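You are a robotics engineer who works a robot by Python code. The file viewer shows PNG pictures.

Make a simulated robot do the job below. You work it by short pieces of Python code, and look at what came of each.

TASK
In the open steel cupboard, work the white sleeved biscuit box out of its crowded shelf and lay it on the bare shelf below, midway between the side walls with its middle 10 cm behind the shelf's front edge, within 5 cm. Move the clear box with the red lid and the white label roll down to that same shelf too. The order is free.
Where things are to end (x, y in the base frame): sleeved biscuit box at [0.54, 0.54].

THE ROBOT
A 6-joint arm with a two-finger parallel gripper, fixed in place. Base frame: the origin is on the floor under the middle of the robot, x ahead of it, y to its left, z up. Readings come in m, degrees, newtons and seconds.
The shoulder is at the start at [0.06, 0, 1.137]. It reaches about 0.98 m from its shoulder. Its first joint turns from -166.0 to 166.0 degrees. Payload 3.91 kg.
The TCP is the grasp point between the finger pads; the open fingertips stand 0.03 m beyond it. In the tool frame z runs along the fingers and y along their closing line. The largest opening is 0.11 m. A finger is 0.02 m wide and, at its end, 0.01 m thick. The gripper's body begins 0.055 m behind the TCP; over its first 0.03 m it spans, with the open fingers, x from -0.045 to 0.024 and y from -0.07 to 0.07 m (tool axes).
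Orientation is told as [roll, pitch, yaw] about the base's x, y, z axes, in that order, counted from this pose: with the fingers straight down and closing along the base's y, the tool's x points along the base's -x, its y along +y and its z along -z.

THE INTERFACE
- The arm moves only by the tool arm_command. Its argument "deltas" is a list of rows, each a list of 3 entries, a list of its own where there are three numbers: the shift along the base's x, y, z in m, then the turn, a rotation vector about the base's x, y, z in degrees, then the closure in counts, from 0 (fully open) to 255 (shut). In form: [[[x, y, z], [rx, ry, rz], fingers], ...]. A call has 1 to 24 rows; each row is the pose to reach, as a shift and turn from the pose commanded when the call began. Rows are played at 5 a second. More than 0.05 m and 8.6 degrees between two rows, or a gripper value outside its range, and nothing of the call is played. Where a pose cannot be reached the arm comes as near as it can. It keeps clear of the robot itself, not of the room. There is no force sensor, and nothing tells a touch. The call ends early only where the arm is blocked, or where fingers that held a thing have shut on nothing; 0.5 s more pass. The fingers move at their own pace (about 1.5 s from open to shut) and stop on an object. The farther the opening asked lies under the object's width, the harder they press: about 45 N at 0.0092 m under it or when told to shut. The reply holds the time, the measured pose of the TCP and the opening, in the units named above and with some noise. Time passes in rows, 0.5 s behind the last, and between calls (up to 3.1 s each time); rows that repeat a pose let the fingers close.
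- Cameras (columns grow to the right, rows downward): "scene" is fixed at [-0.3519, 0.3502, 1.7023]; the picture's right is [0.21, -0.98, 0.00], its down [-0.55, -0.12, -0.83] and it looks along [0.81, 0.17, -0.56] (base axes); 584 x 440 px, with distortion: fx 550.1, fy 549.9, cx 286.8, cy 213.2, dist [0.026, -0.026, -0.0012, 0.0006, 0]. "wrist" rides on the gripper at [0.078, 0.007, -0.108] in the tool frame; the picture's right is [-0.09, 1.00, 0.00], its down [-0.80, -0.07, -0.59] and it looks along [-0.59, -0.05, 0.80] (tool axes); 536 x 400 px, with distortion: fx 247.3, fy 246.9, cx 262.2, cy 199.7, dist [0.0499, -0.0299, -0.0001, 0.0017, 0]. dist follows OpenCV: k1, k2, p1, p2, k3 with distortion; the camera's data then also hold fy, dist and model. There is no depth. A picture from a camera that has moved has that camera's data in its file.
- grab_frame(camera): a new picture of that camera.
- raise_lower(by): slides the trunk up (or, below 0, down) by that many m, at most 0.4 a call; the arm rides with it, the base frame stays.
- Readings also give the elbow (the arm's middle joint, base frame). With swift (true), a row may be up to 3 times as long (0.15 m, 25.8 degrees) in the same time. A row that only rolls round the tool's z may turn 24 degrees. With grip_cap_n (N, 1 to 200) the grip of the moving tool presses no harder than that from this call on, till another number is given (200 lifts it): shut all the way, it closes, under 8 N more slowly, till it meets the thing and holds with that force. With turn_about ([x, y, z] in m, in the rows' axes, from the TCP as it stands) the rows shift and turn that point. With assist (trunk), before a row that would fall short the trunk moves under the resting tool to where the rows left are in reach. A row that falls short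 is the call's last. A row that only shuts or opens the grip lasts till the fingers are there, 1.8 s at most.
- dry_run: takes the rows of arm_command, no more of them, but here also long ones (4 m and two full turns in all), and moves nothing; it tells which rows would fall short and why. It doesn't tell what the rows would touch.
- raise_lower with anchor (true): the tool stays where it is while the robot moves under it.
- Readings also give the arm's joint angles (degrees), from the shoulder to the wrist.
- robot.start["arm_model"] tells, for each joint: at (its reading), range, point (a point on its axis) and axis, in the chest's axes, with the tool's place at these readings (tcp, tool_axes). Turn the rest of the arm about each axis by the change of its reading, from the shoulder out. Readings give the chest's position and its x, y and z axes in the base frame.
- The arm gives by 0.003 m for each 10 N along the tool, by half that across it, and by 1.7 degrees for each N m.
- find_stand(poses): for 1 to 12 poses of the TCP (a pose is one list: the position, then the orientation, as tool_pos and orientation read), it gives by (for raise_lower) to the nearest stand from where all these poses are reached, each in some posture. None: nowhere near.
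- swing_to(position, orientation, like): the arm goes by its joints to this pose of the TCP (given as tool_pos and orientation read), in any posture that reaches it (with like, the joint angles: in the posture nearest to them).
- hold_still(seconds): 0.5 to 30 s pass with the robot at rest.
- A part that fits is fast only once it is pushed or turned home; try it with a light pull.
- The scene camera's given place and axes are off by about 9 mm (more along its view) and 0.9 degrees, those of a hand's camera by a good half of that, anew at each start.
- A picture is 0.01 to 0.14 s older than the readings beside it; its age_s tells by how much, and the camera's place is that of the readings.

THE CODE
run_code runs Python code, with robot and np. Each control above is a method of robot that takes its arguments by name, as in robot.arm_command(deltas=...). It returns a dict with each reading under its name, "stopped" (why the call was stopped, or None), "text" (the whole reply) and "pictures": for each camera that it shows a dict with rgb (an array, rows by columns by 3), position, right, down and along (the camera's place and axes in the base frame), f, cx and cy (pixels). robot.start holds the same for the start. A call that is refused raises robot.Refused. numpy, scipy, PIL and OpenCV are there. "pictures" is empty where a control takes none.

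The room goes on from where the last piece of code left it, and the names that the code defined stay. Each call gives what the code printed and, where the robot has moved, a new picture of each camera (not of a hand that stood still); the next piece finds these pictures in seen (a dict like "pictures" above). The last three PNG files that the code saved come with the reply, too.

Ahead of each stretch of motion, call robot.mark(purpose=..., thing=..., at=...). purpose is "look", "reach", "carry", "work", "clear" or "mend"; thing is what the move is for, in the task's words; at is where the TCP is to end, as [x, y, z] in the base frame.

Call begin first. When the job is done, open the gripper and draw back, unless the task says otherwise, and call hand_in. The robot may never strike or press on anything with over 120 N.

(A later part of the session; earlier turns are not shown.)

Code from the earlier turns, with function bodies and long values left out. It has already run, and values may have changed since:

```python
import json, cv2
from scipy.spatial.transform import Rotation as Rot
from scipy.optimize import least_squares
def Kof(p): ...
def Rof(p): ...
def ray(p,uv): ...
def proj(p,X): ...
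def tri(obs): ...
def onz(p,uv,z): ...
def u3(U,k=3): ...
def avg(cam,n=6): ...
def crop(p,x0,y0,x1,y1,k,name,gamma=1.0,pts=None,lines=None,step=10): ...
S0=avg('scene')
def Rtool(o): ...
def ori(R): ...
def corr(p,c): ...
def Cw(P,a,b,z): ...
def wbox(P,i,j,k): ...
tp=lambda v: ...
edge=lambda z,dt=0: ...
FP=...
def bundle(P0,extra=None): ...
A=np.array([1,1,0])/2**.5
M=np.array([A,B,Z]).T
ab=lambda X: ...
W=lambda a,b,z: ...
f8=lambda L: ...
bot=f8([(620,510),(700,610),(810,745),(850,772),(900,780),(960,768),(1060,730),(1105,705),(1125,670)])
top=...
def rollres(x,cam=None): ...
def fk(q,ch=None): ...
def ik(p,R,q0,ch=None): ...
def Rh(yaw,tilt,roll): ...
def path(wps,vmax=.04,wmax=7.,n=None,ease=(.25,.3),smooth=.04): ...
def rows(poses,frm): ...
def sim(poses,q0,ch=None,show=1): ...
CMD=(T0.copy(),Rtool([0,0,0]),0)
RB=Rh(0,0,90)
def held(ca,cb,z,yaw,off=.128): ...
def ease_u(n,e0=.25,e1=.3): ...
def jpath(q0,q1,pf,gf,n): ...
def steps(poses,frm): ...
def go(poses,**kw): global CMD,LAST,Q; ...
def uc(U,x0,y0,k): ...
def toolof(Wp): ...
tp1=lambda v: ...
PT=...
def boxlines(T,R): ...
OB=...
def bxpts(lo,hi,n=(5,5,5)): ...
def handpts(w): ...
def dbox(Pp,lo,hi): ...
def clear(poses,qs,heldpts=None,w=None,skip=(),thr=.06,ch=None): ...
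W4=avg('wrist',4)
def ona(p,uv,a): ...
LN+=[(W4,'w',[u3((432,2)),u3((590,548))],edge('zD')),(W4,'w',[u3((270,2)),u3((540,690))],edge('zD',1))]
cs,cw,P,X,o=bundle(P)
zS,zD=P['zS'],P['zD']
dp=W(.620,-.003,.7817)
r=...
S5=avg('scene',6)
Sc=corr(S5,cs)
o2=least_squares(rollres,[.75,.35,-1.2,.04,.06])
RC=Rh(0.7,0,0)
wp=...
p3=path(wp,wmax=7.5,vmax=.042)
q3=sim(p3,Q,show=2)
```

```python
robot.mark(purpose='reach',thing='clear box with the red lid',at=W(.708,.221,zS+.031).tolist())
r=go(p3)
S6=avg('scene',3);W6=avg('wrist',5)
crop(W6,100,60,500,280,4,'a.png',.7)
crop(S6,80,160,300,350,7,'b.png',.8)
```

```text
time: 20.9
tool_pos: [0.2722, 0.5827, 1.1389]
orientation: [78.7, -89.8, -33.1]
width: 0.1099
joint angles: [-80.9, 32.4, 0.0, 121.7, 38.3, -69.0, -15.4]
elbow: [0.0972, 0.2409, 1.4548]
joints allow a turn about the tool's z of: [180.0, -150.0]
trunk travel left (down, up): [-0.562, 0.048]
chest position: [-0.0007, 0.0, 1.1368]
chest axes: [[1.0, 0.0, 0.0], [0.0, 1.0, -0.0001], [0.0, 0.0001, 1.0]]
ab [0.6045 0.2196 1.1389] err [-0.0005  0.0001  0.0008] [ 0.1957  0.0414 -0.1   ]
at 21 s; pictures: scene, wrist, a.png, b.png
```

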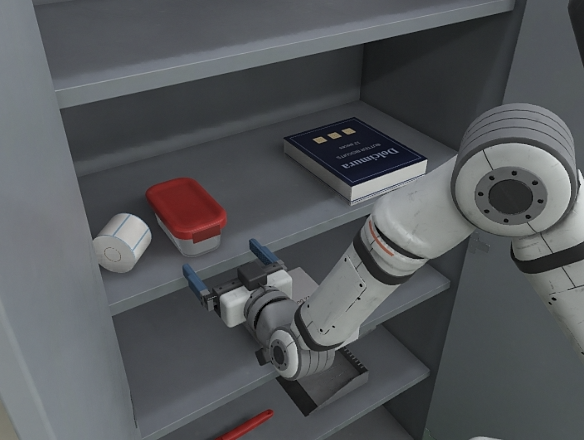

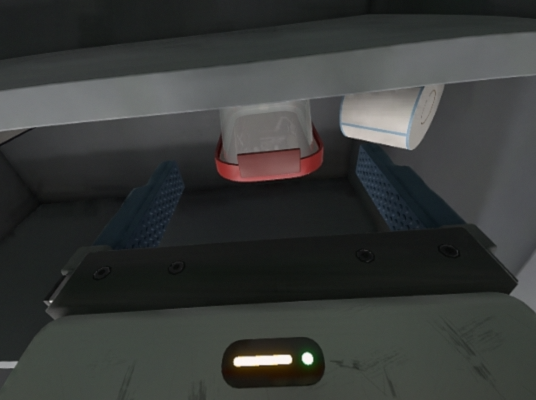

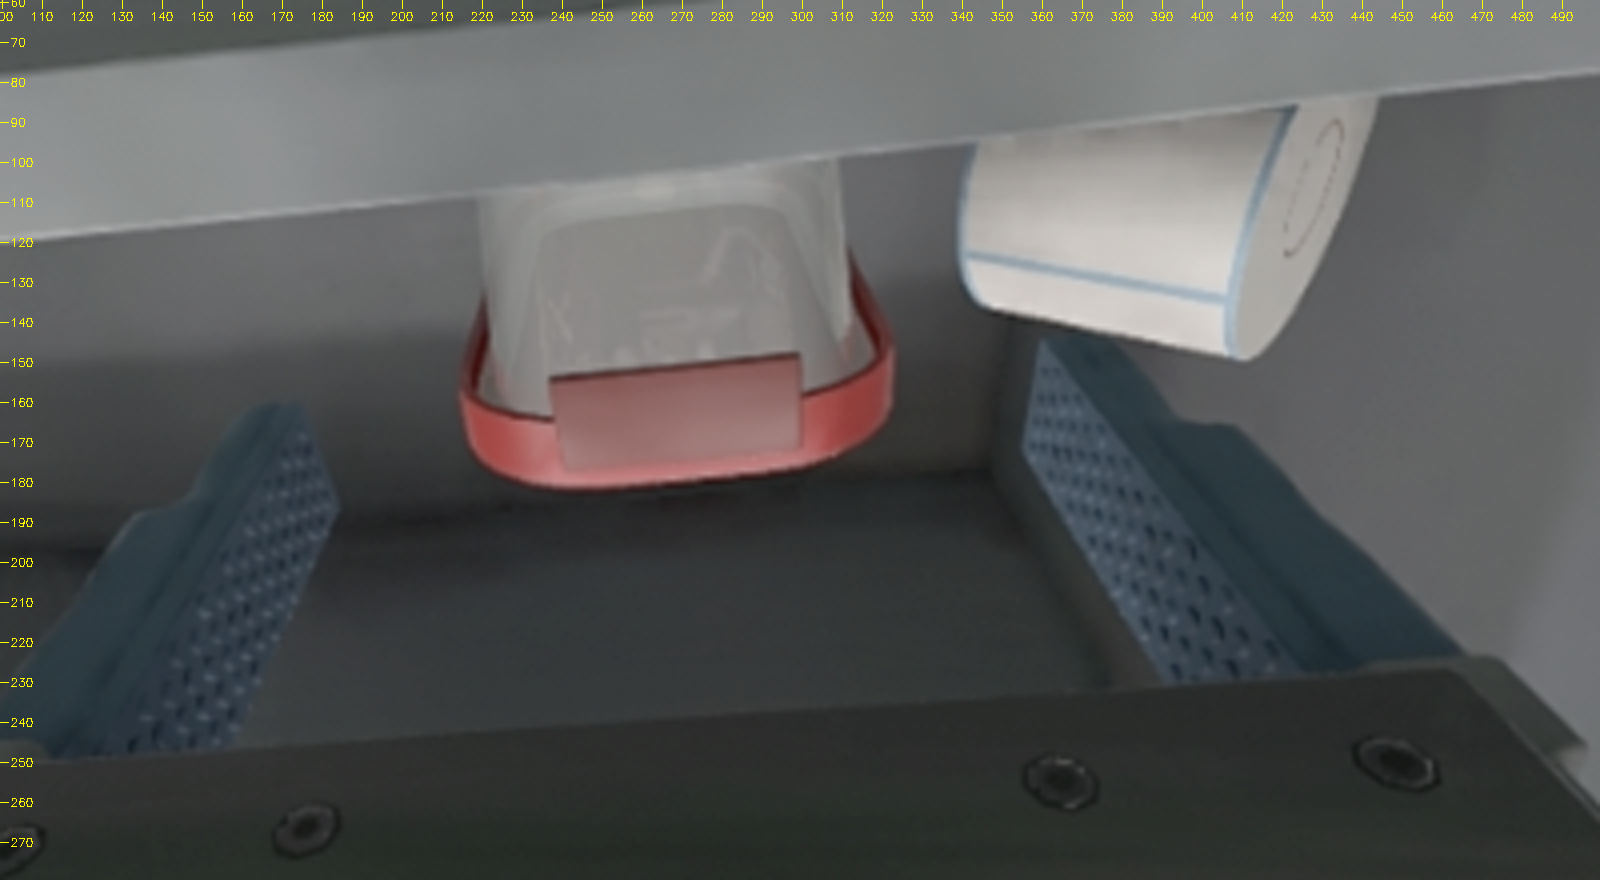

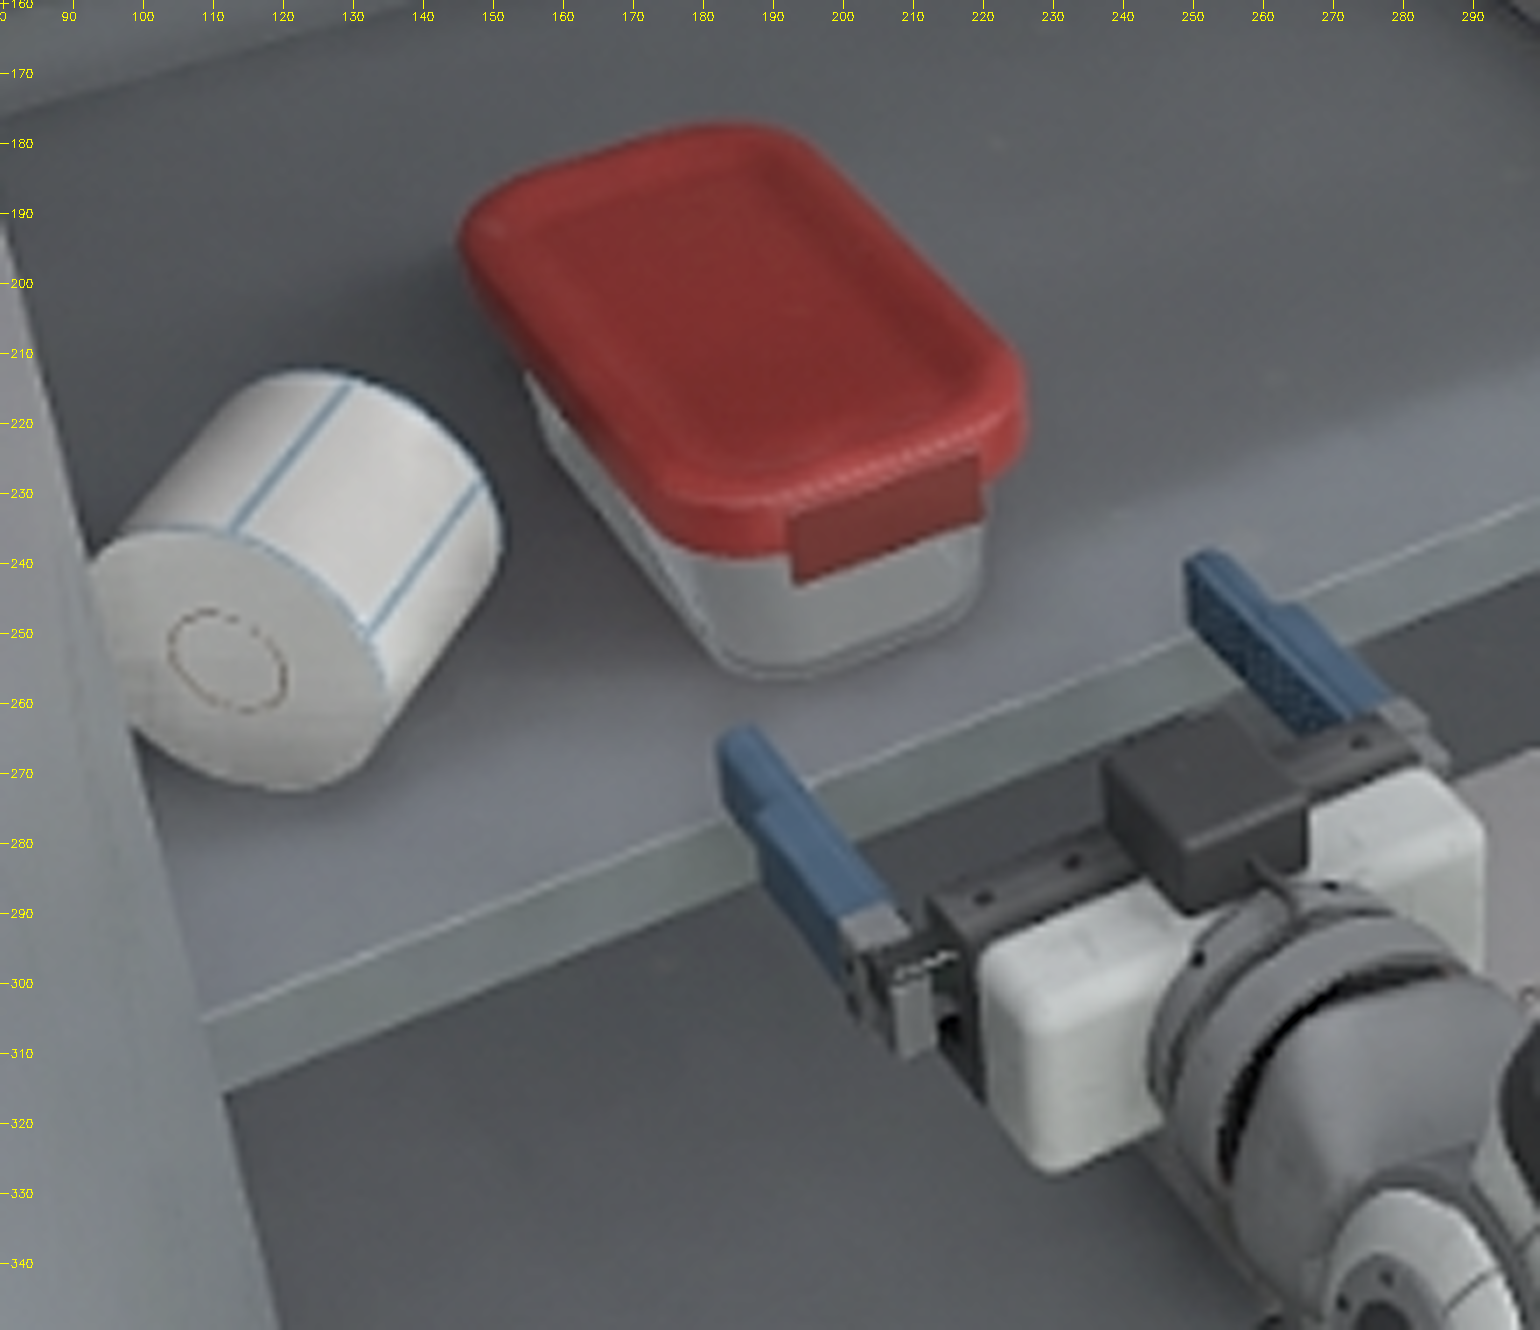

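```python
w4=lambda U:uc(U,100,60,4);s12=lambda U:uc(U,130,165,12);s8=lambda U:uc(U,80,160,8)
n0=len(FP)
FP+=[[(W6,'w',w4((801,355))),(S5,'s',s12((766,945)))],[(W6,'w',w4((550,380))),(S5,'s',s12((1089,830)))],
[(W6,'w',w4((1232,300))),(S0,'s',s8((418,724)))],[(W6,'w',w4((963,254))),(S0,'s',s8((550,549)))]]
LN+=[(W6,'w',[w4((2,241)),w4((840,157)),w4((1597,72))],edge('zS')),(W6,'w',[w4((2,75)),w4((620,3))],edge('zS',1))]
T6,RT6=toolof(W6)
PT+=[(S6,'s',uc((738,730),80,160,7),lambda P:T6+RT6@[-P['fx'],.06,.029],1),(S6,'s',uc((1201,552),80,160,7),lambda P:T6+RT6@[-P['fx'],-.06,.029],1)]
cs,cw,P,X,o=bundle(P);print(np.degrees(P['th']));print(ab(X[n0:])-[0,0,P['zS']])
Wc=corr(W6,cw);Sc=corr(S5,cs)
for n,q,a_ in [('lidR',(460,395),.693),('lidL',(894,352),.693),('bodyR',(490,300),.705),('bodyL',(846,260),.705),('bodyR0',(477,200),.705),('bodyL0',(838,165),.705),('skirt',(552,420),.675),('top',(680,483),.676),('backL',(990,470),1.062)]:print(n,ona(Wc,w4(q),a_)-[0,0,P['zS']])
for h in (.06,.065):
    q=np.array([ab(onz(Sc,q,zS+h)) for q in top]); print(h,cv2.minAreaRect((q[:,:2]*1000).astype(np.float32)))
o2=least_squares(rollres,[.75,.35,-1.2,.04,.06]);print('roll',o2.x,np.degrees(o2.x[2]))
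```

```text
cost 27.095182524813367 206 max 1.9154154966785597 71
cs [-0.002   0.0049 -0.0109 -0.009  -0.0009 -0.0034] cw [-0.0035  0.0025  0.0016 -0.0023  0.0041  0.0058]
{'th': (0.7848, 0.0019), 'a0': (0.6546, 0.0004), 'bR': (-0.4221, 0.0023), 'aB': (1.0638, 0.004), 'zU': (1.4533, 0.0006), 'zS': (1.1068, 0.0003), 'zD': (0.7589, 0.0005), 'zL': (0.4149, 0.0027), 't': (0.0237, 0.0003), 'wa': (0.6293, 0.0006), 'wb': (0.1392, 0.0014), 'wy': (0.0039, 0.0039), 'wL': (0.2388, 0.0014), 'wW': (0.1971, 0.0011), 'wH': (0.0439, 0.0004), 'aF': (0.6302, 0.0013), 'fz': (0.0273, 0.0008), 'fx': (0.0095, 0.0004)}
44.96782903206127
[[0.6745 0.2449 0.041 ]
 [0.6741 0.1959 0.041 ]
 [0.6995 0.339  0.0505]
 [0.7421 0.2945 0.0504]]
lidR [0.693  0.1732 0.0516]
lidL [0.693  0.267  0.0514]
bodyR [0.705  0.1816 0.0356]
bodyL [0.705  0.2586 0.0348]
bodyR0 [0.705  0.1831 0.0145]
bodyL0 [0.705  0.2564 0.0152]
skirt [0.675  0.1948 0.0502]
top [0.676  0.2193 0.0685]
backL [1.062  0.4217 0.3231]
0.06 ((766.8220825195312, 216.95761108398438), (171.38893127441406, 97.81266021728516), 0.8886984586715698)
0.065 ((759.5927124023438, 219.6337432861328), (169.7939910888672, 96.90238189697266), 0.8887031078338623)
roll [ 0.7436  0.3431 -0.7871  0.0386  0.0619] -45.099608290837935
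at 21 s; pictures: none, as the robot has not moved
```

```python
zS,zD=P['zS'],P['zD']
gc=W(.717,.2207,zS+.0345)
robot.mark(purpose='reach',thing='clear box with the red lid',at=gc.tolist())
p=path([CMD,(W(.65,.220,zS+.034),RC,18),(gc,RC,22)],n=7)+[(gc,RC,255)]
r=go(p,grip_cap_n=30)
S7=avg('scene',2);W7=avg('wrist',2)
crop(S7,80,160,300,350,6,'b.png',.8)
```

```text
time: 24.0
tool_pos: [0.3516, 0.6624, 1.1409]
orientation: [-143.9, -89.8, -170.5]
width: 0.0791
joint angles: [-73.9, 40.6, 0.0, 103.3, 33.8, -58.9, -19.2]
elbow: [0.1386, 0.2757, 1.4153]
joints allow a turn about the tool's z of: [190.0, -150.0]
trunk travel left (down, up): [-0.562, 0.048]
chest position: [-0.0007, -0.0002, 1.1368]
chest axes: [[1.0, 0.0, 0.0], [0.0, 1.0, 0.0], [0.0, 0.0, 1.0]]
ab [0.717  0.2198 1.1409] err [ 0.     -0.0009 -0.0004] [-0.116  -0.1629 -0.1   ]
at 24 s; pictures: scene, wrist, b.png
```

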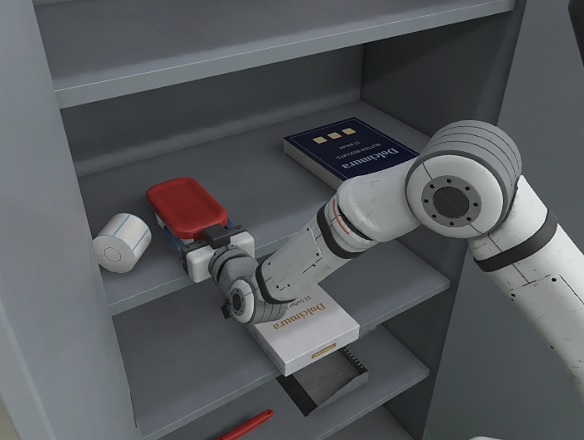

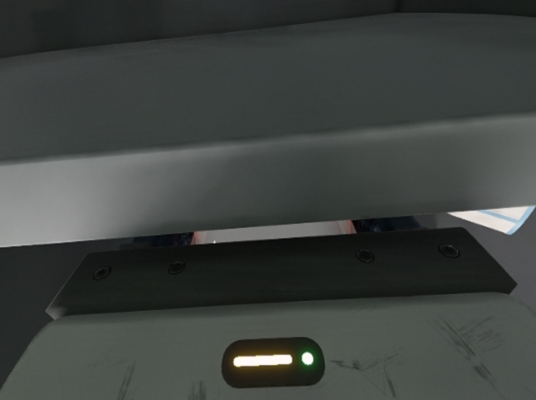

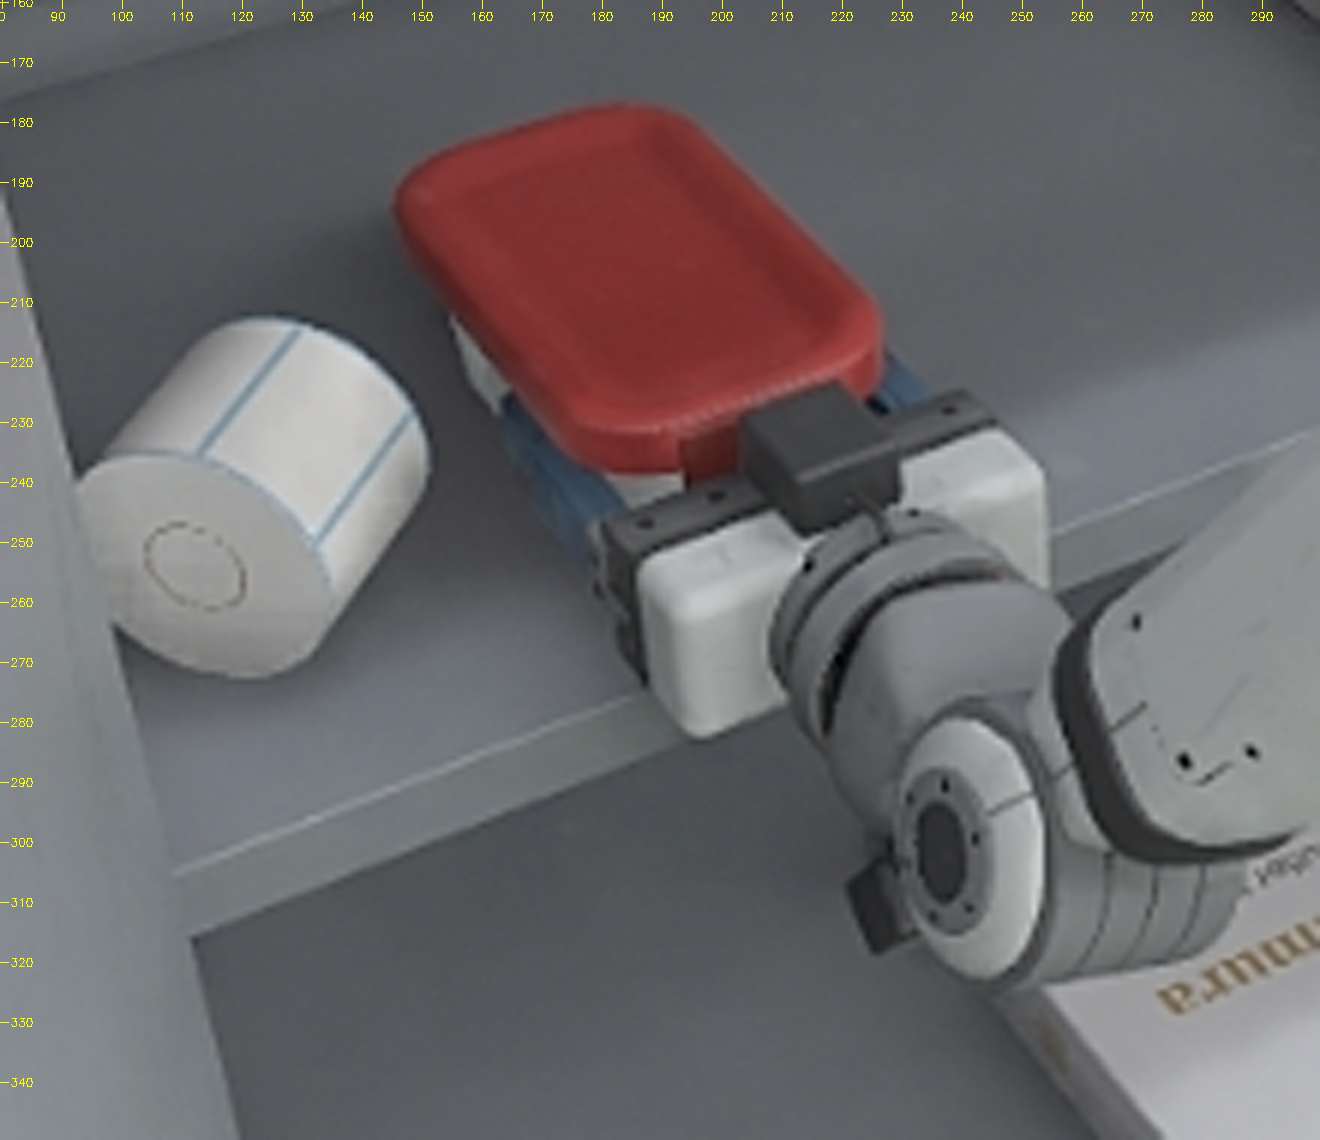

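```python
dc=W(.717,.225,zD+.0345)
cp=(bxpts([.674,.172,zS],[.846,.269,zS+.069],(10,6,4))@M.T-gc)@RC
mid=(W(.665,.216,zS+.058),RC,255)
pa_=path([CMD,(W(.708,.22,zS+.048),RC,255),mid],n=5)
wp=[mid,(W(.56,.213,zS+.058),RC,255),(W(.495,.215,zS+.025),RC,255),(W(.485,.22,1.04),RC,255),(W(.535,.222,.90),RC,255),(W(.63,.225,zD+.07),RC,255),(W(.712,.225,zD+.05),RC,255)]
p4=path(wp,ease=(.15,.25),vmax=.042);print(len(p4),steps(p4,mid))
q4=sim(p4,Q,show=3);clear(p4,q4,cp,.079,skip=('clear',),thr=.05)
robot.mark(purpose='carry',thing='clear box with the red lid',at=dc.tolist())
r=go(pa_)
print(robot.dry_run(deltas=rows(p4+[(dc,RC,255)],CMD))['text'])
S8=avg('scene',2);Sc=corr(S8,cs)
lid=np.array([onz(Sc,q,zS+.066) for q in top])
crop(Sc,80,150,300,340,6,'b.png',.8,lines=[np.vstack([lid,lid[:1]])+CMD[0]-gc])
```

```text
19 (np.float64(0.040456499180172134), np.float64(5.456854556134356e-15))
0 [0.652 0.215 1.165] [-77.  32. 115.  36. -62. -19.] dq 11.0 elb [0.25 0.09 1.45] wr [0.45 0.21 1.16] 
3 [0.546 0.213 1.163] [-85.  25. 130.  42. -71. -16.] dq 6.0 elb [0.2  0.09 1.48] wr [0.34 0.21 1.16] 
6 [0.487 0.218 1.077] [-92.  36. 136.  47. -85.  -6.] dq 7.0 elb [0.22 0.15 1.44] wr [0.28 0.22 1.08] 
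9 [0.504 0.221 0.959] [-90.  56. 128.  45. -93.   3.] dq 6.0 elb [0.29 0.21 1.33] wr [0.3  0.22 0.96] 
12 [0.573 0.224 0.861] [-84.  71. 110.  38. -91.   1.] dq 7.0 elb [0.35 0.2  1.23] wr [0.37 0.22 0.86] 
15 [0.672 0.225 0.816] [-77.  79.  91.  32. -82.  -5.] dq 6.0 elb [0.38 0.17 1.17] wr [0.47 0.22 0.82] 
18 [0.712 0.225 0.809] [-75.  82.  83.  30. -77.  -8.] dq 1.0 elb [0.39 0.16 1.16] wr [0.51 0.22 0.81] 
('hand', 'shS') [(0, 47), (1, 47)]
('hand', 'roll') [(0, 26), (1, 44)]
('held', 'shS') [(0, 23), (1, 23), (2, 23), (3, 21), (4, 17), (5, 34), (6, 38), (7, 42)]
('held', 'roll') [(0, 26), (1, 28), (2, 29), (3, 32)]
('held', 'shD') [(13, 45), (14, 31), (15, 22), (16, 17), (17, 16), (18, 15)]
('hand', 'shD') [(15, 46), (16, 30), (17, 24), (18, 24)]
time: 25.5
tool_pos: [0.3177, 0.6228, 1.1643]
orientation: [-83.4, -89.9, 129.0]
width: 0.08
joint angles: [-76.5, 33.3, 0.0, 112.6, 35.8, -61.3, -19.2]
elbow: [0.119, 0.2457, 1.4502]
joints allow a turn about the tool's z of: [190.0, -150.0]
trunk travel left (down, up): [-0.562, 0.048]
chest position: [-0.0007, 0.0, 1.1368]
chest axes: [[1.0, 0.0, 0.0], [0.0, 1.0, -0.0002], [0.0, 0.0002, 1.0]]
ab [0.665  0.2157 1.1643] err [ 0.     -0.0003 -0.0005] [-0.0995  0.0104 -0.1   ]
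every row is in reach
at 25 s; pictures: scene, wrist, b.png
```

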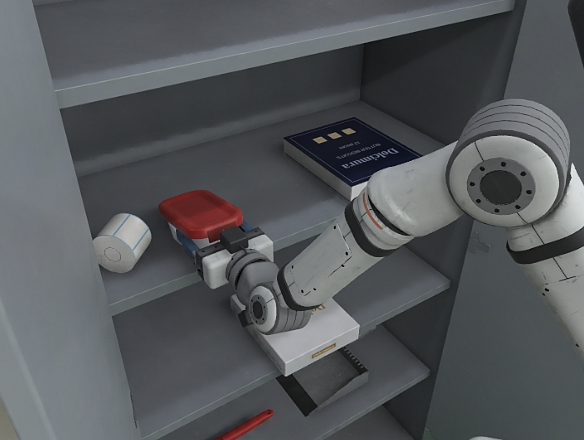

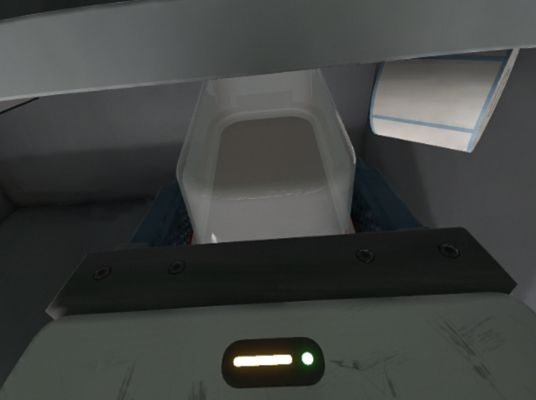

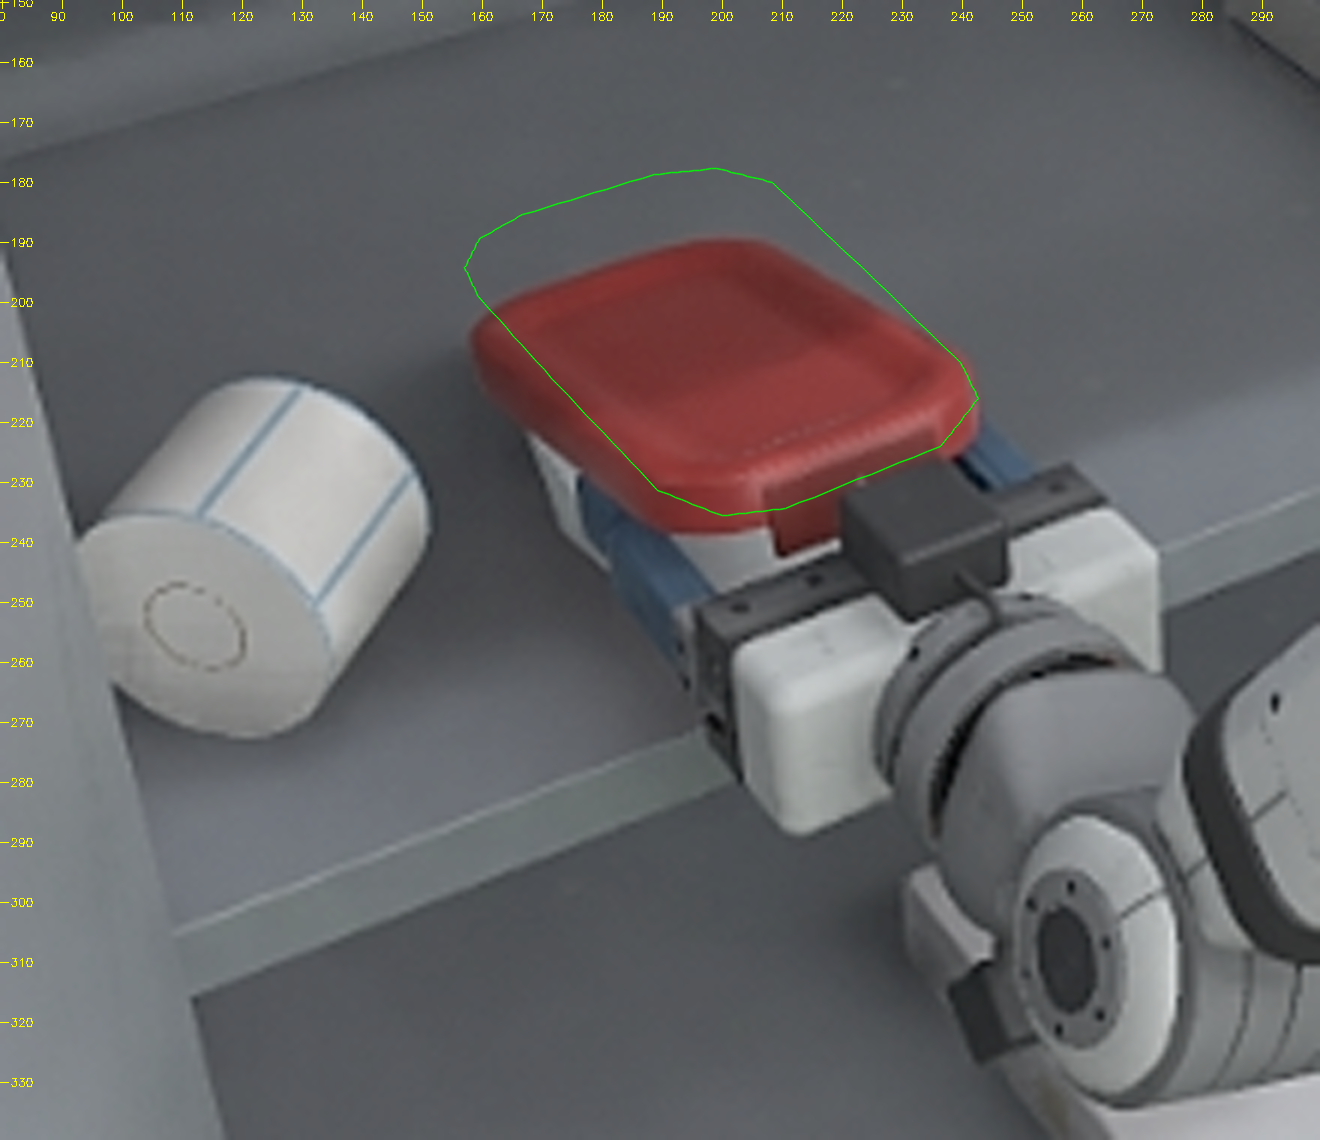

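```python
def redcont(p,box):
    x0,y0,x1,y1=box;im=cv2.resize(p['rgb'][y0:y1,x0:x1],None,fx=4,fy=4,interpolation=cv2.INTER_CUBIC).astype(float)
    m=((im[...,0]-(im[...,1]+im[...,2])/2)>28).astype(np.uint8)
    c=max(cv2.findContours(m,cv2.RETR_EXTERNAL,cv2.CHAIN_APPROX_NONE)[0],key=cv2.contourArea)[:,0]
    return (c+.5)/4-.5+[x0,y0]
def rrect(L,Wd,r,z):
    o_=[]
    for k,(sx,sy) in enumerate([(1,1),(-1,1),(-1,-1),(1,-1)]):
        for t in np.linspace(0,np.pi/2,7)+k*np.pi/2:o_.append([sx*(L/2-r)+r*np.cos(t),sy*(Wd/2-r)+r*np.sin(t),z])
    return np.array(o_)
def lidmodel(L,Wd,r):return np.vstack([rrect(L,Wd,r,.051),rrect(L,Wd,r,.063),rrect(L-.008,Wd-.008,r-.004,.068),[[-L/2-.002,.0245,.041],[-L/2-.002,-.0245,.041]]])
dirs=np.array([[np.cos(t),np.sin(t)] for t in np.linspace(0,2*np.pi,48,endpoint=False)])
def sup(uv):return (uv@dirs.T).max(0)
def place(m,a,b,z,yaw,pitch):return (m@Rot.from_euler('yz',[pitch,yaw]).as_matrix().T+[a,b,z])@M.T
c5=sup(redcont(S5,(130,160,260,270)))
f5=least_squares(lambda x:sup(proj(Sc,place(lidmodel(*x[3:]),x[0],x[1],zS,x[2],0)))-c5,[.76,.22,0,.168,.095,.022]);print(f5.x,f5.fun.std())
LM=lidmodel(*f5.x[3:])
for nm,S_ in(('grip',S7),('lift',S8),('now',avg('scene',3))):
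    c8=sup(redcont(S_,(130,160,260,270)));ok=~((dirs[:,0]>0.05)&(dirs[:,1]>0.3))
    f=least_squares(lambda x:(sup(proj(Sc,place(LM,x[0],f5.x[1]+(0 if nm=='grip' else -.0047),x[1],f5.x[2],x[2])))-c8)[ok],[.71,zS+.01,.2]);print(nm,f.x[0],f.x[1]-zS,np.degrees(f.x[2]),f.fun.std())
    print(' bottom rear/front',ab(place(np.array([[.068,0,0],[-.068,0,0]]),f.x[0],.216,f.x[1],0,f.x[2]))-[0,0,zS])
th=f.x[2];R2=np.array([[np.cos(th),np.sin(th)],[-np.sin(th),np.cos(th)]]);c0=np.array([f5.x[0]-.052,.0235]);c1=np.array([f.x[0],f.x[1]-zS])
print('pivot rel TCP',np.linalg.solve(np.eye(2)-R2,c1-R2@c0)-[.665,.058])
W8=avg('wrist',4);crop(W8,110,40,450,260,5,'a.png',.55)
```

```text
[ 0.7603  0.2194 -0.0081  0.1647  0.0969  0.0235] 0.3519739888086703
grip 0.7580778934840633 0.002270838468190428 1.4467213329583217 0.5451186902419846
 bottom rear/front [[0.8261 0.216  0.0006]
 [0.6901 0.216  0.004 ]]
lift 0.6965128511963479 0.016461788211573847 13.286813087262908 0.4895020030368086
 bottom rear/front [[0.7627 0.216  0.0008]
 [0.6303 0.216  0.0321]]
now 0.6964892287946718 0.016496861525888473 13.272280717913048 0.48137973522617594
 bottom rear/front [[0.7627 0.216  0.0009]
 [0.6303 0.216  0.0321]]
pivot rel TCP [0.0073 0.0127]
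at 25 s; pictures: a.png
```

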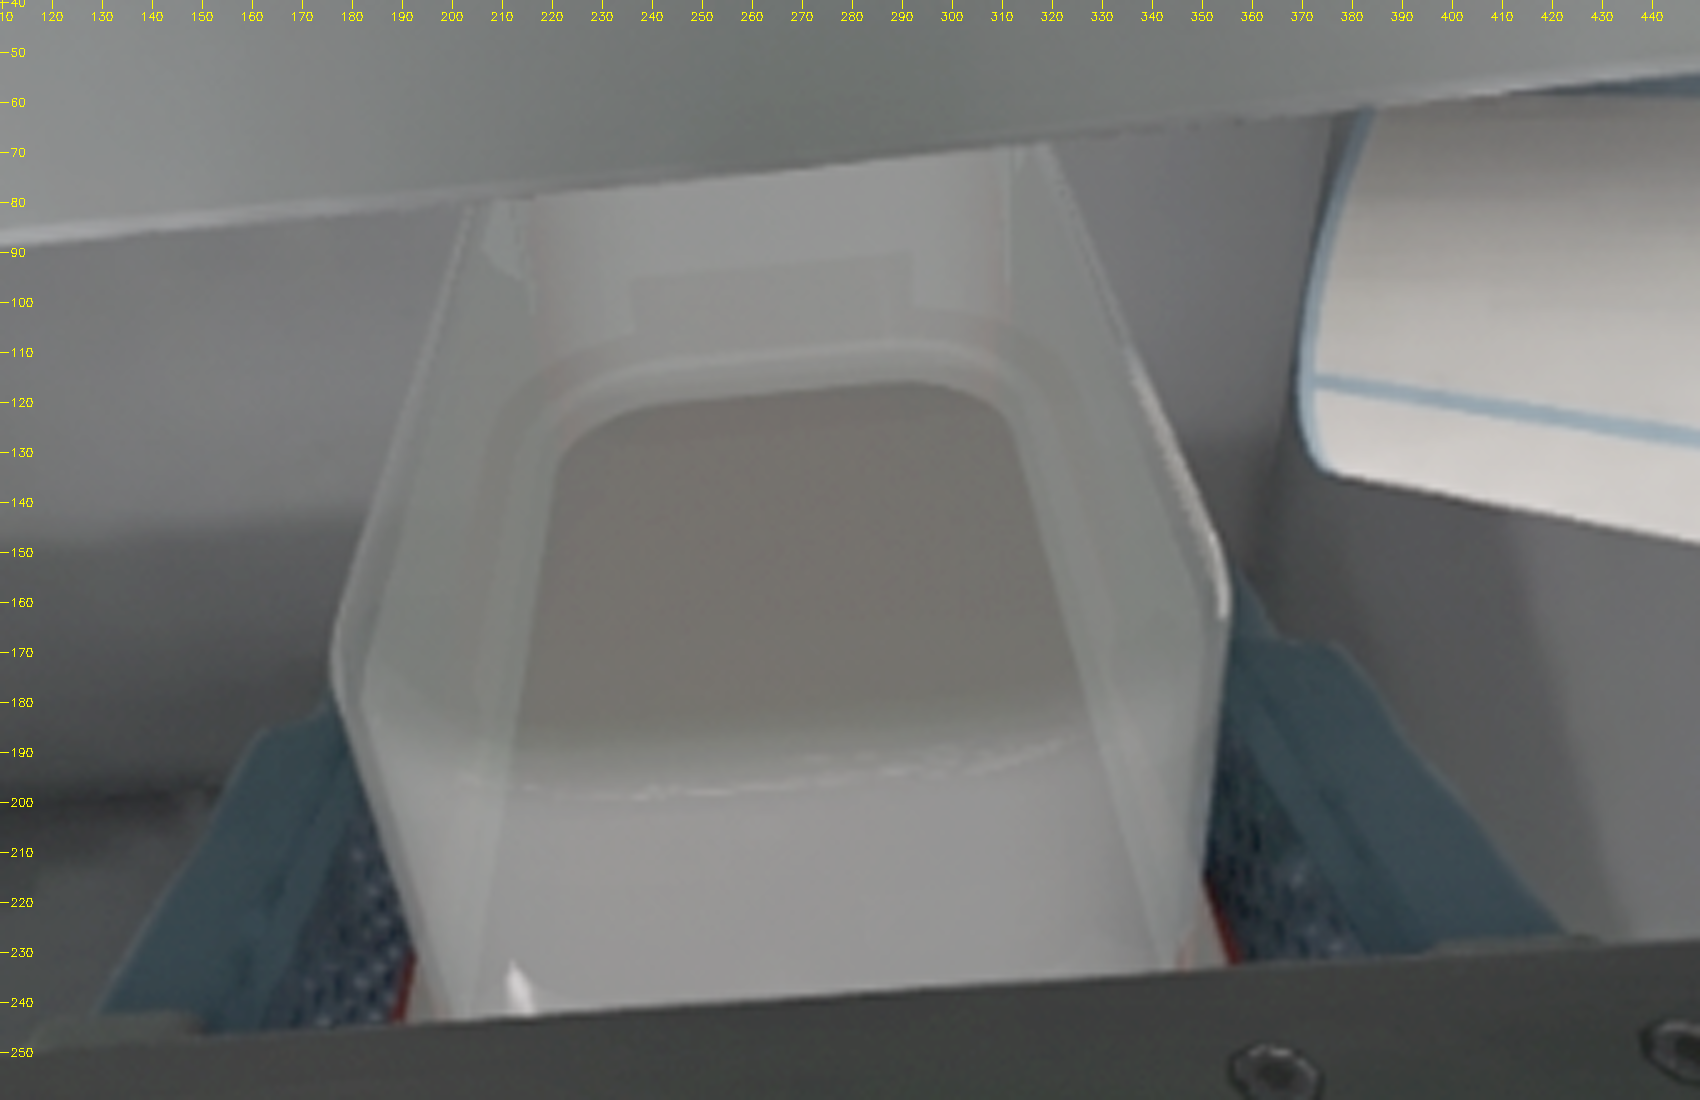

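```python
sp=W(.660,.216,zS+.0335)
robot.mark(purpose='mend',thing='clear box with the red lid',at=sp.tolist())
r=go(path([CMD,(sp,RC,255)],n=4)+[(sp,RC,0)])
S9=avg('scene',4);W9=avg('wrist',4)
c9=sup(redcont(S9,(130,160,270,280)));ok=~((dirs[:,0]>0.05)&(dirs[:,1]>0.3))
f9=least_squares(lambda x:(sup(proj(Sc,place(LM,x[0],x[1],zS,x[2],0)))-c9)[ok],[.71,.216,0]);print(f9.x,f9.fun.std())
crop(S9,80,160,300,350,6,'b.png',.8);crop(W9,110,40,450,260,4,'a.png',.55)
```

```text
time: 27.0
tool_pos: [0.3146, 0.6197, 1.1403]
orientation: [-86.8, -89.8, 132.4]
width: 0.11
joint angles: [-76.8, 35.8, 0.0, 113.5, 35.1, -64.0, -17.2]
elbow: [0.1209, 0.2596, 1.4426]
joints allow a turn about the tool's z of: [190.0, -150.0]
trunk travel left (down, up): [-0.562, 0.048]
chest position: [-0.0007, -0.0002, 1.1367]
chest axes: [[1.0, 0.0, 0.0], [0.0, 1.0, 0.0], [0.0, 0.0, 1.0]]
ab [0.6606 0.2157 1.1403] err [ 0.0006 -0.0003  0.    ] [-0.1998  0.0089 -0.1   ]
[0.7048 0.2145 0.0047] 0.5903261913680848
at 27 s; pictures: scene, wrist, b.png, a.png
```

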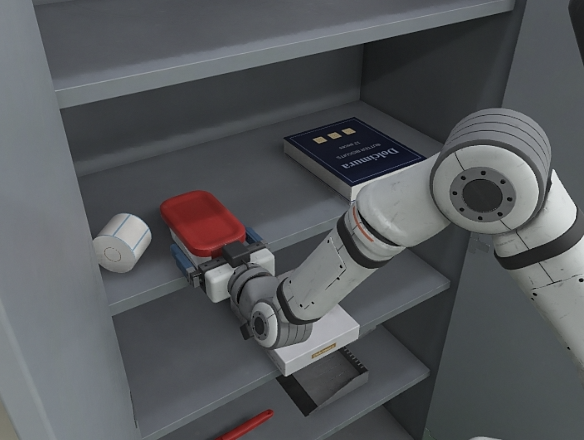

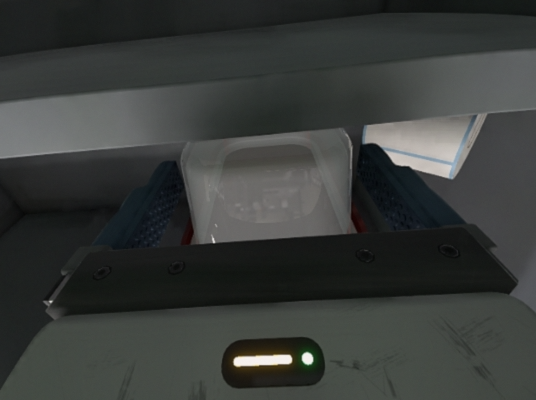

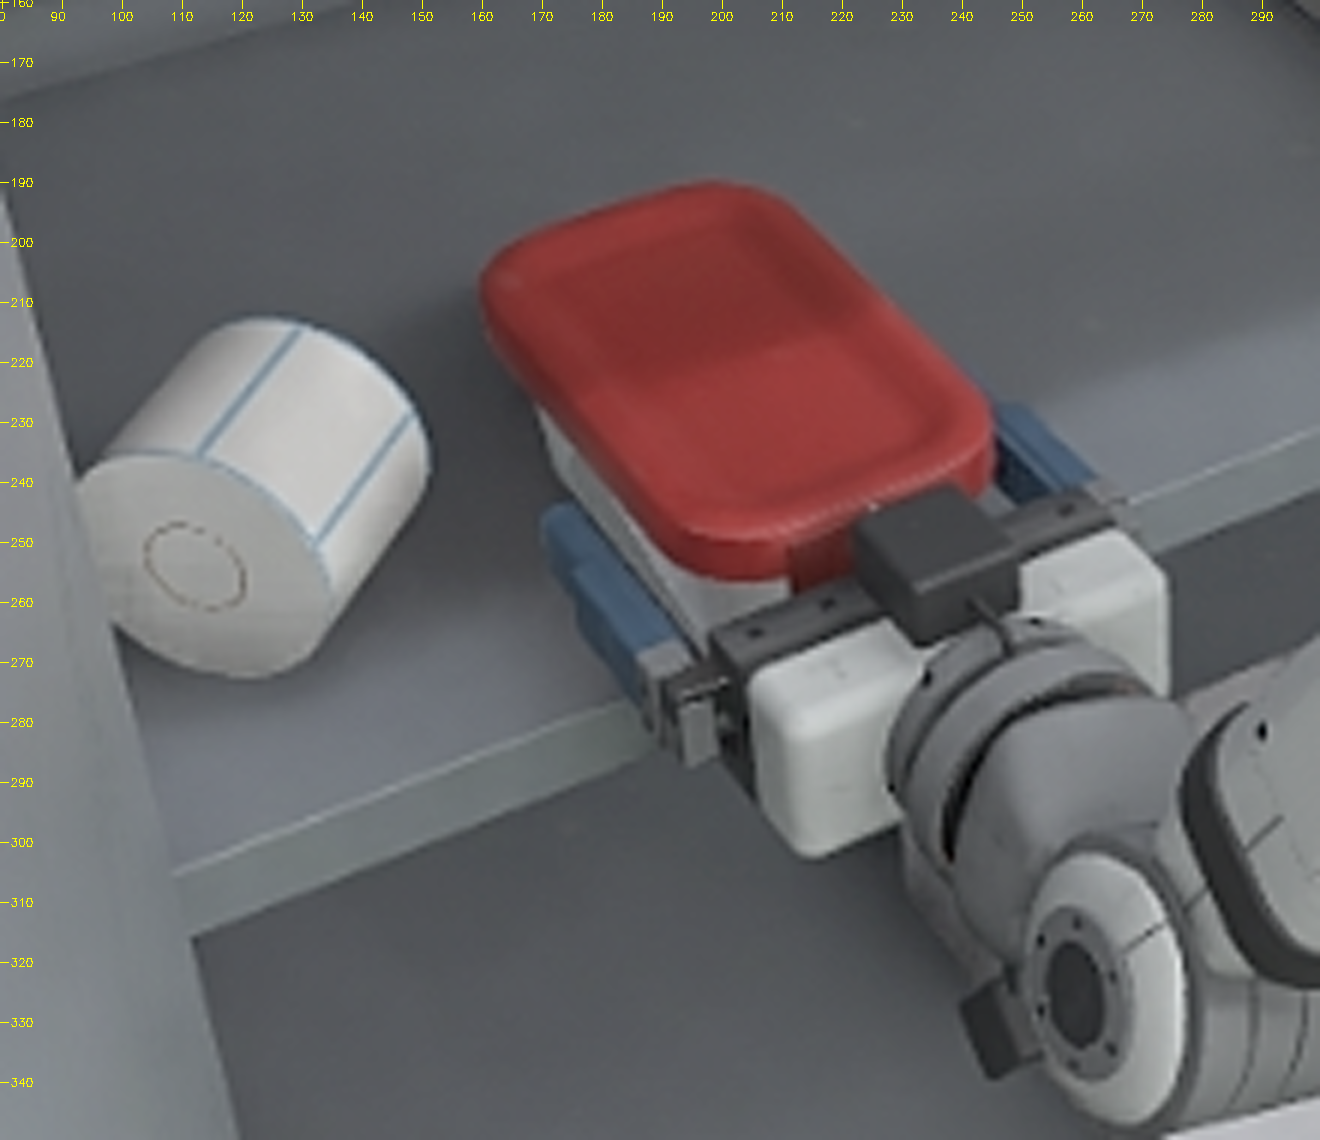

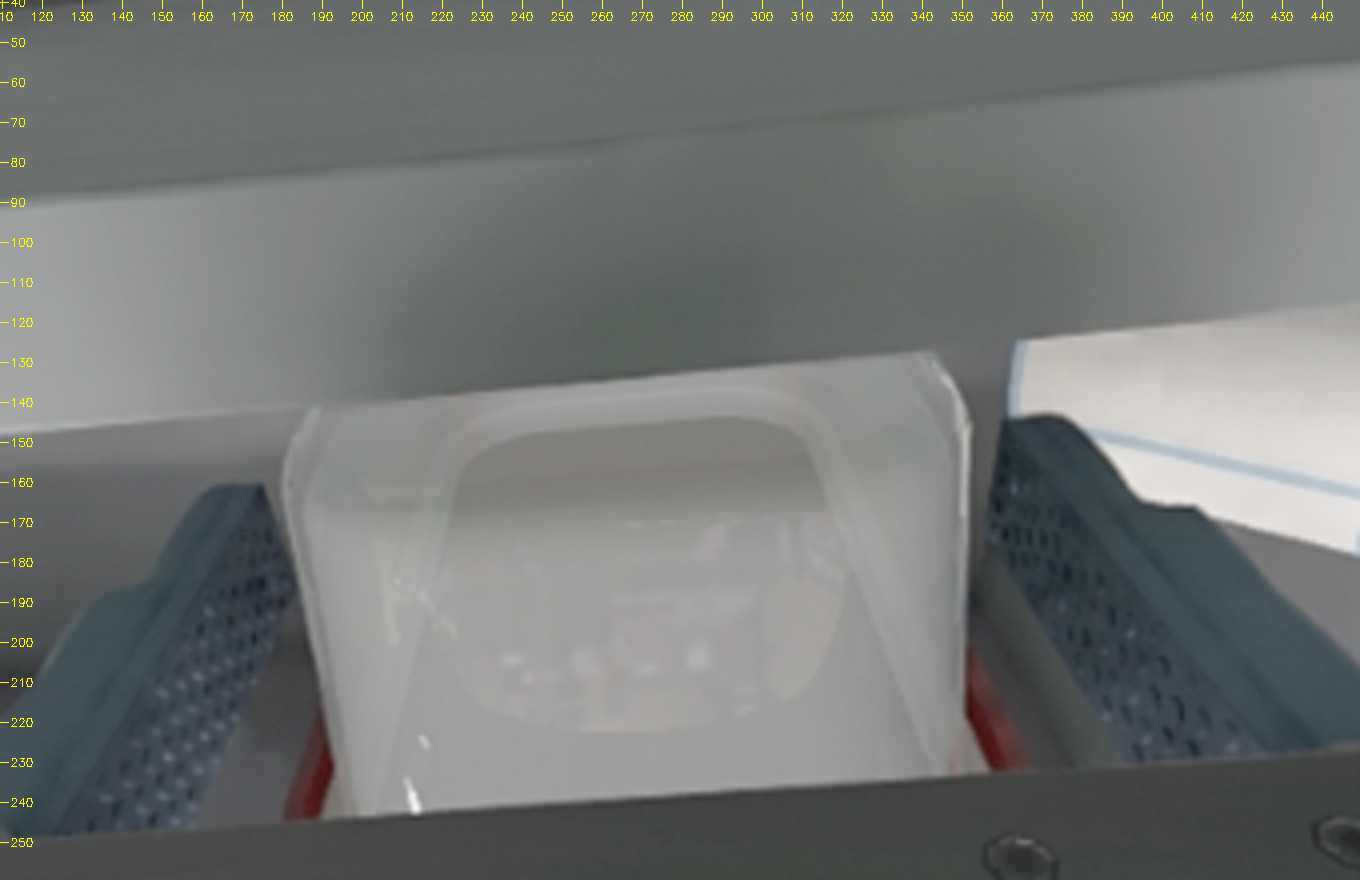

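```python
OB['clear']=([.619,.167,zS],[.788,.2635,zS+.069])
RC2=Rh(.5,45,0);gc2=W(.699,.2155,zS+.062)
wp=[CMD,(W(.661,.2155,zS+.048),Rh(.6,15,0),0),(W(.670,.2155,zS+.062),Rh(.5,33,0),0),(gc2,RC2,0)]
p5=path(wp,wmax=6,vmax=.015);print(len(p5),steps(p5,CMD))
q5=sim(p5,Q,show=2)
for p,R,g in p5:
    Hb=bxpts([-.045,-.07,-.085],[.026,.07,-.055],(15,9,7));Hw=bxpts([-.035,-.06,-.11],[.035,.06,-.075],(9,5,7));Hc=bxpts([.03,-.012,-.15],[.115,.025,-.098],(12,3,6))
    print([int(1000*dbox((p+H@R.T)@M,*map(np.array,OB['clear'])).min()) for H in (Hb,Hw,Hc)],end=' ')
print();clear(p5,q5,thr=.04)
print(robot.dry_run(deltas=rows(p5,CMD))['text'])
```

```text
11 (np.float64(0.01082746305298341), np.float64(5.606940962659635))
0 [0.66  0.216 1.142] [-77.  35. 114.  36. -62. -18.] dq 2.0 elb [0.26 0.09 1.44] wr [0.46 0.21 1.15] 
2 [0.661 0.216 1.151] [-77.  31. 112.  42. -50. -24.] dq 7.0 elb [0.24 0.08 1.46] wr [0.46 0.21 1.19] 
4 [0.663 0.215 1.161] [-76.  27. 109.  55. -35. -38.] dq 8.0 elb [0.23 0.07 1.48] wr [0.47 0.21 1.24] 
6 [0.67  0.215 1.169] [-74.  26. 102.  85. -24. -68.] dq 18.0 elb [0.22 0.06 1.48] wr [0.5  0.21 1.28] 
8 [0.69  0.215 1.169] [ -72.   29.   93.  123.  -24. -107.] dq 16.0 elb [0.24 0.06 1.47] wr [0.54 0.21 1.31] 
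10 [0.699 0.215 1.169] [ -72.   30.   90.  134.  -26. -118.] dq 3.0 elb [0.25 0.06 1.46] wr [0.55 0.21 1.31] 
[12, 32, 57] [11, 31, 58] [9, 29, 60] [8, 28, 60] [8, 28, 58] [9, 29, 54] [8, 28, 52] [6, 23, 46] [10, 19, 40] [12, 20, 37] [13, 21, 36] 
('hand', 'shS') [(0, 24), (1, 26), (2, 28), (3, 30), (4, 34), (5, 37), (6, 37), (7, 35), (8, 34), (9, 33), (10, 33)]
('hand', 'clear') [(0, 6), (1, 6), (2, 6), (3, 6), (4, 6), (5, 6), (6, 6), (7, 6), (8, 6), (9, 6), (10, 6)]
('hand', 'roll') [(0, 9), (1, 9), (2, 9), (3, 9), (4, 9), (5, 9), (6, 9), (7, 5), (8, 3), (9, 3), (10, 3)]
every row is in reach
at 27 s; pictures: scene, wrist
```

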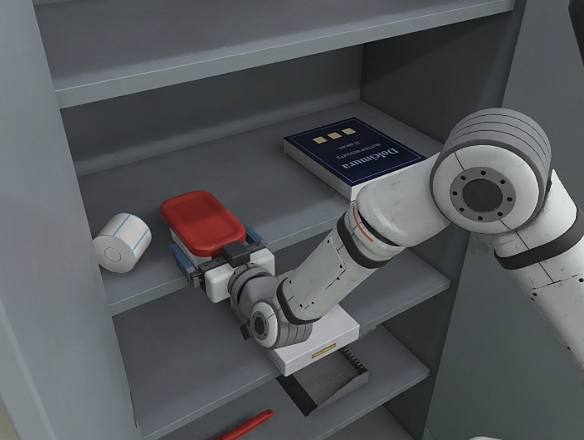

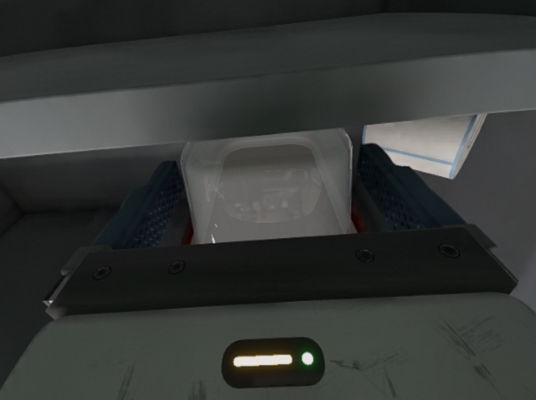

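```python
wp=[CMD,(W(.659,.2155,zS+.048),Rh(.6,15,0),0),(W(.668,.2155,zS+.064),Rh(.5,34,0),0),(gc2,RC2,0)]
p5=path(wp,wmax=4.2,vmax=.013);print(len(p5))
robot.mark(purpose='mend',thing='clear box with the red lid',at=gc2.tolist())
r=go(p5+[(gc2,RC2,255)],grip_cap_n=200)
S10=avg('scene',3);W10=avg('wrist',3)
crop(S10,80,140,300,330,6,'b.png',.8);crop(W10,60,0,500,280,3,'a.png',.7)
```

```text
15
time: 31.4
tool_pos: [0.3424, 0.6475, 1.167]
orientation: [0.0, -44.7, 45.3]
width: 0.0972
joint angles: [-71.6, 30.1, 0.0, 89.4, 134.5, -26.0, -118.2]
elbow: [0.1331, 0.2209, 1.4636]
joints allow a turn about the tool's z of: [290.0, -50.0]
trunk travel left (down, up): [-0.562, 0.048]
chest position: [-0.0006, 0.0001, 1.1368]
chest axes: [[1.0, 0.0, -0.0001], [0.0, 1.0, -0.0002], [0.0001, 0.0002, 1.0]]
ab [0.7    0.2157 1.167 ] err [ 0.001   0.0002 -0.0018] [-0.0021  0.3    -0.2   ]
at 31 s; pictures: scene, wrist, b.png, a.png
```

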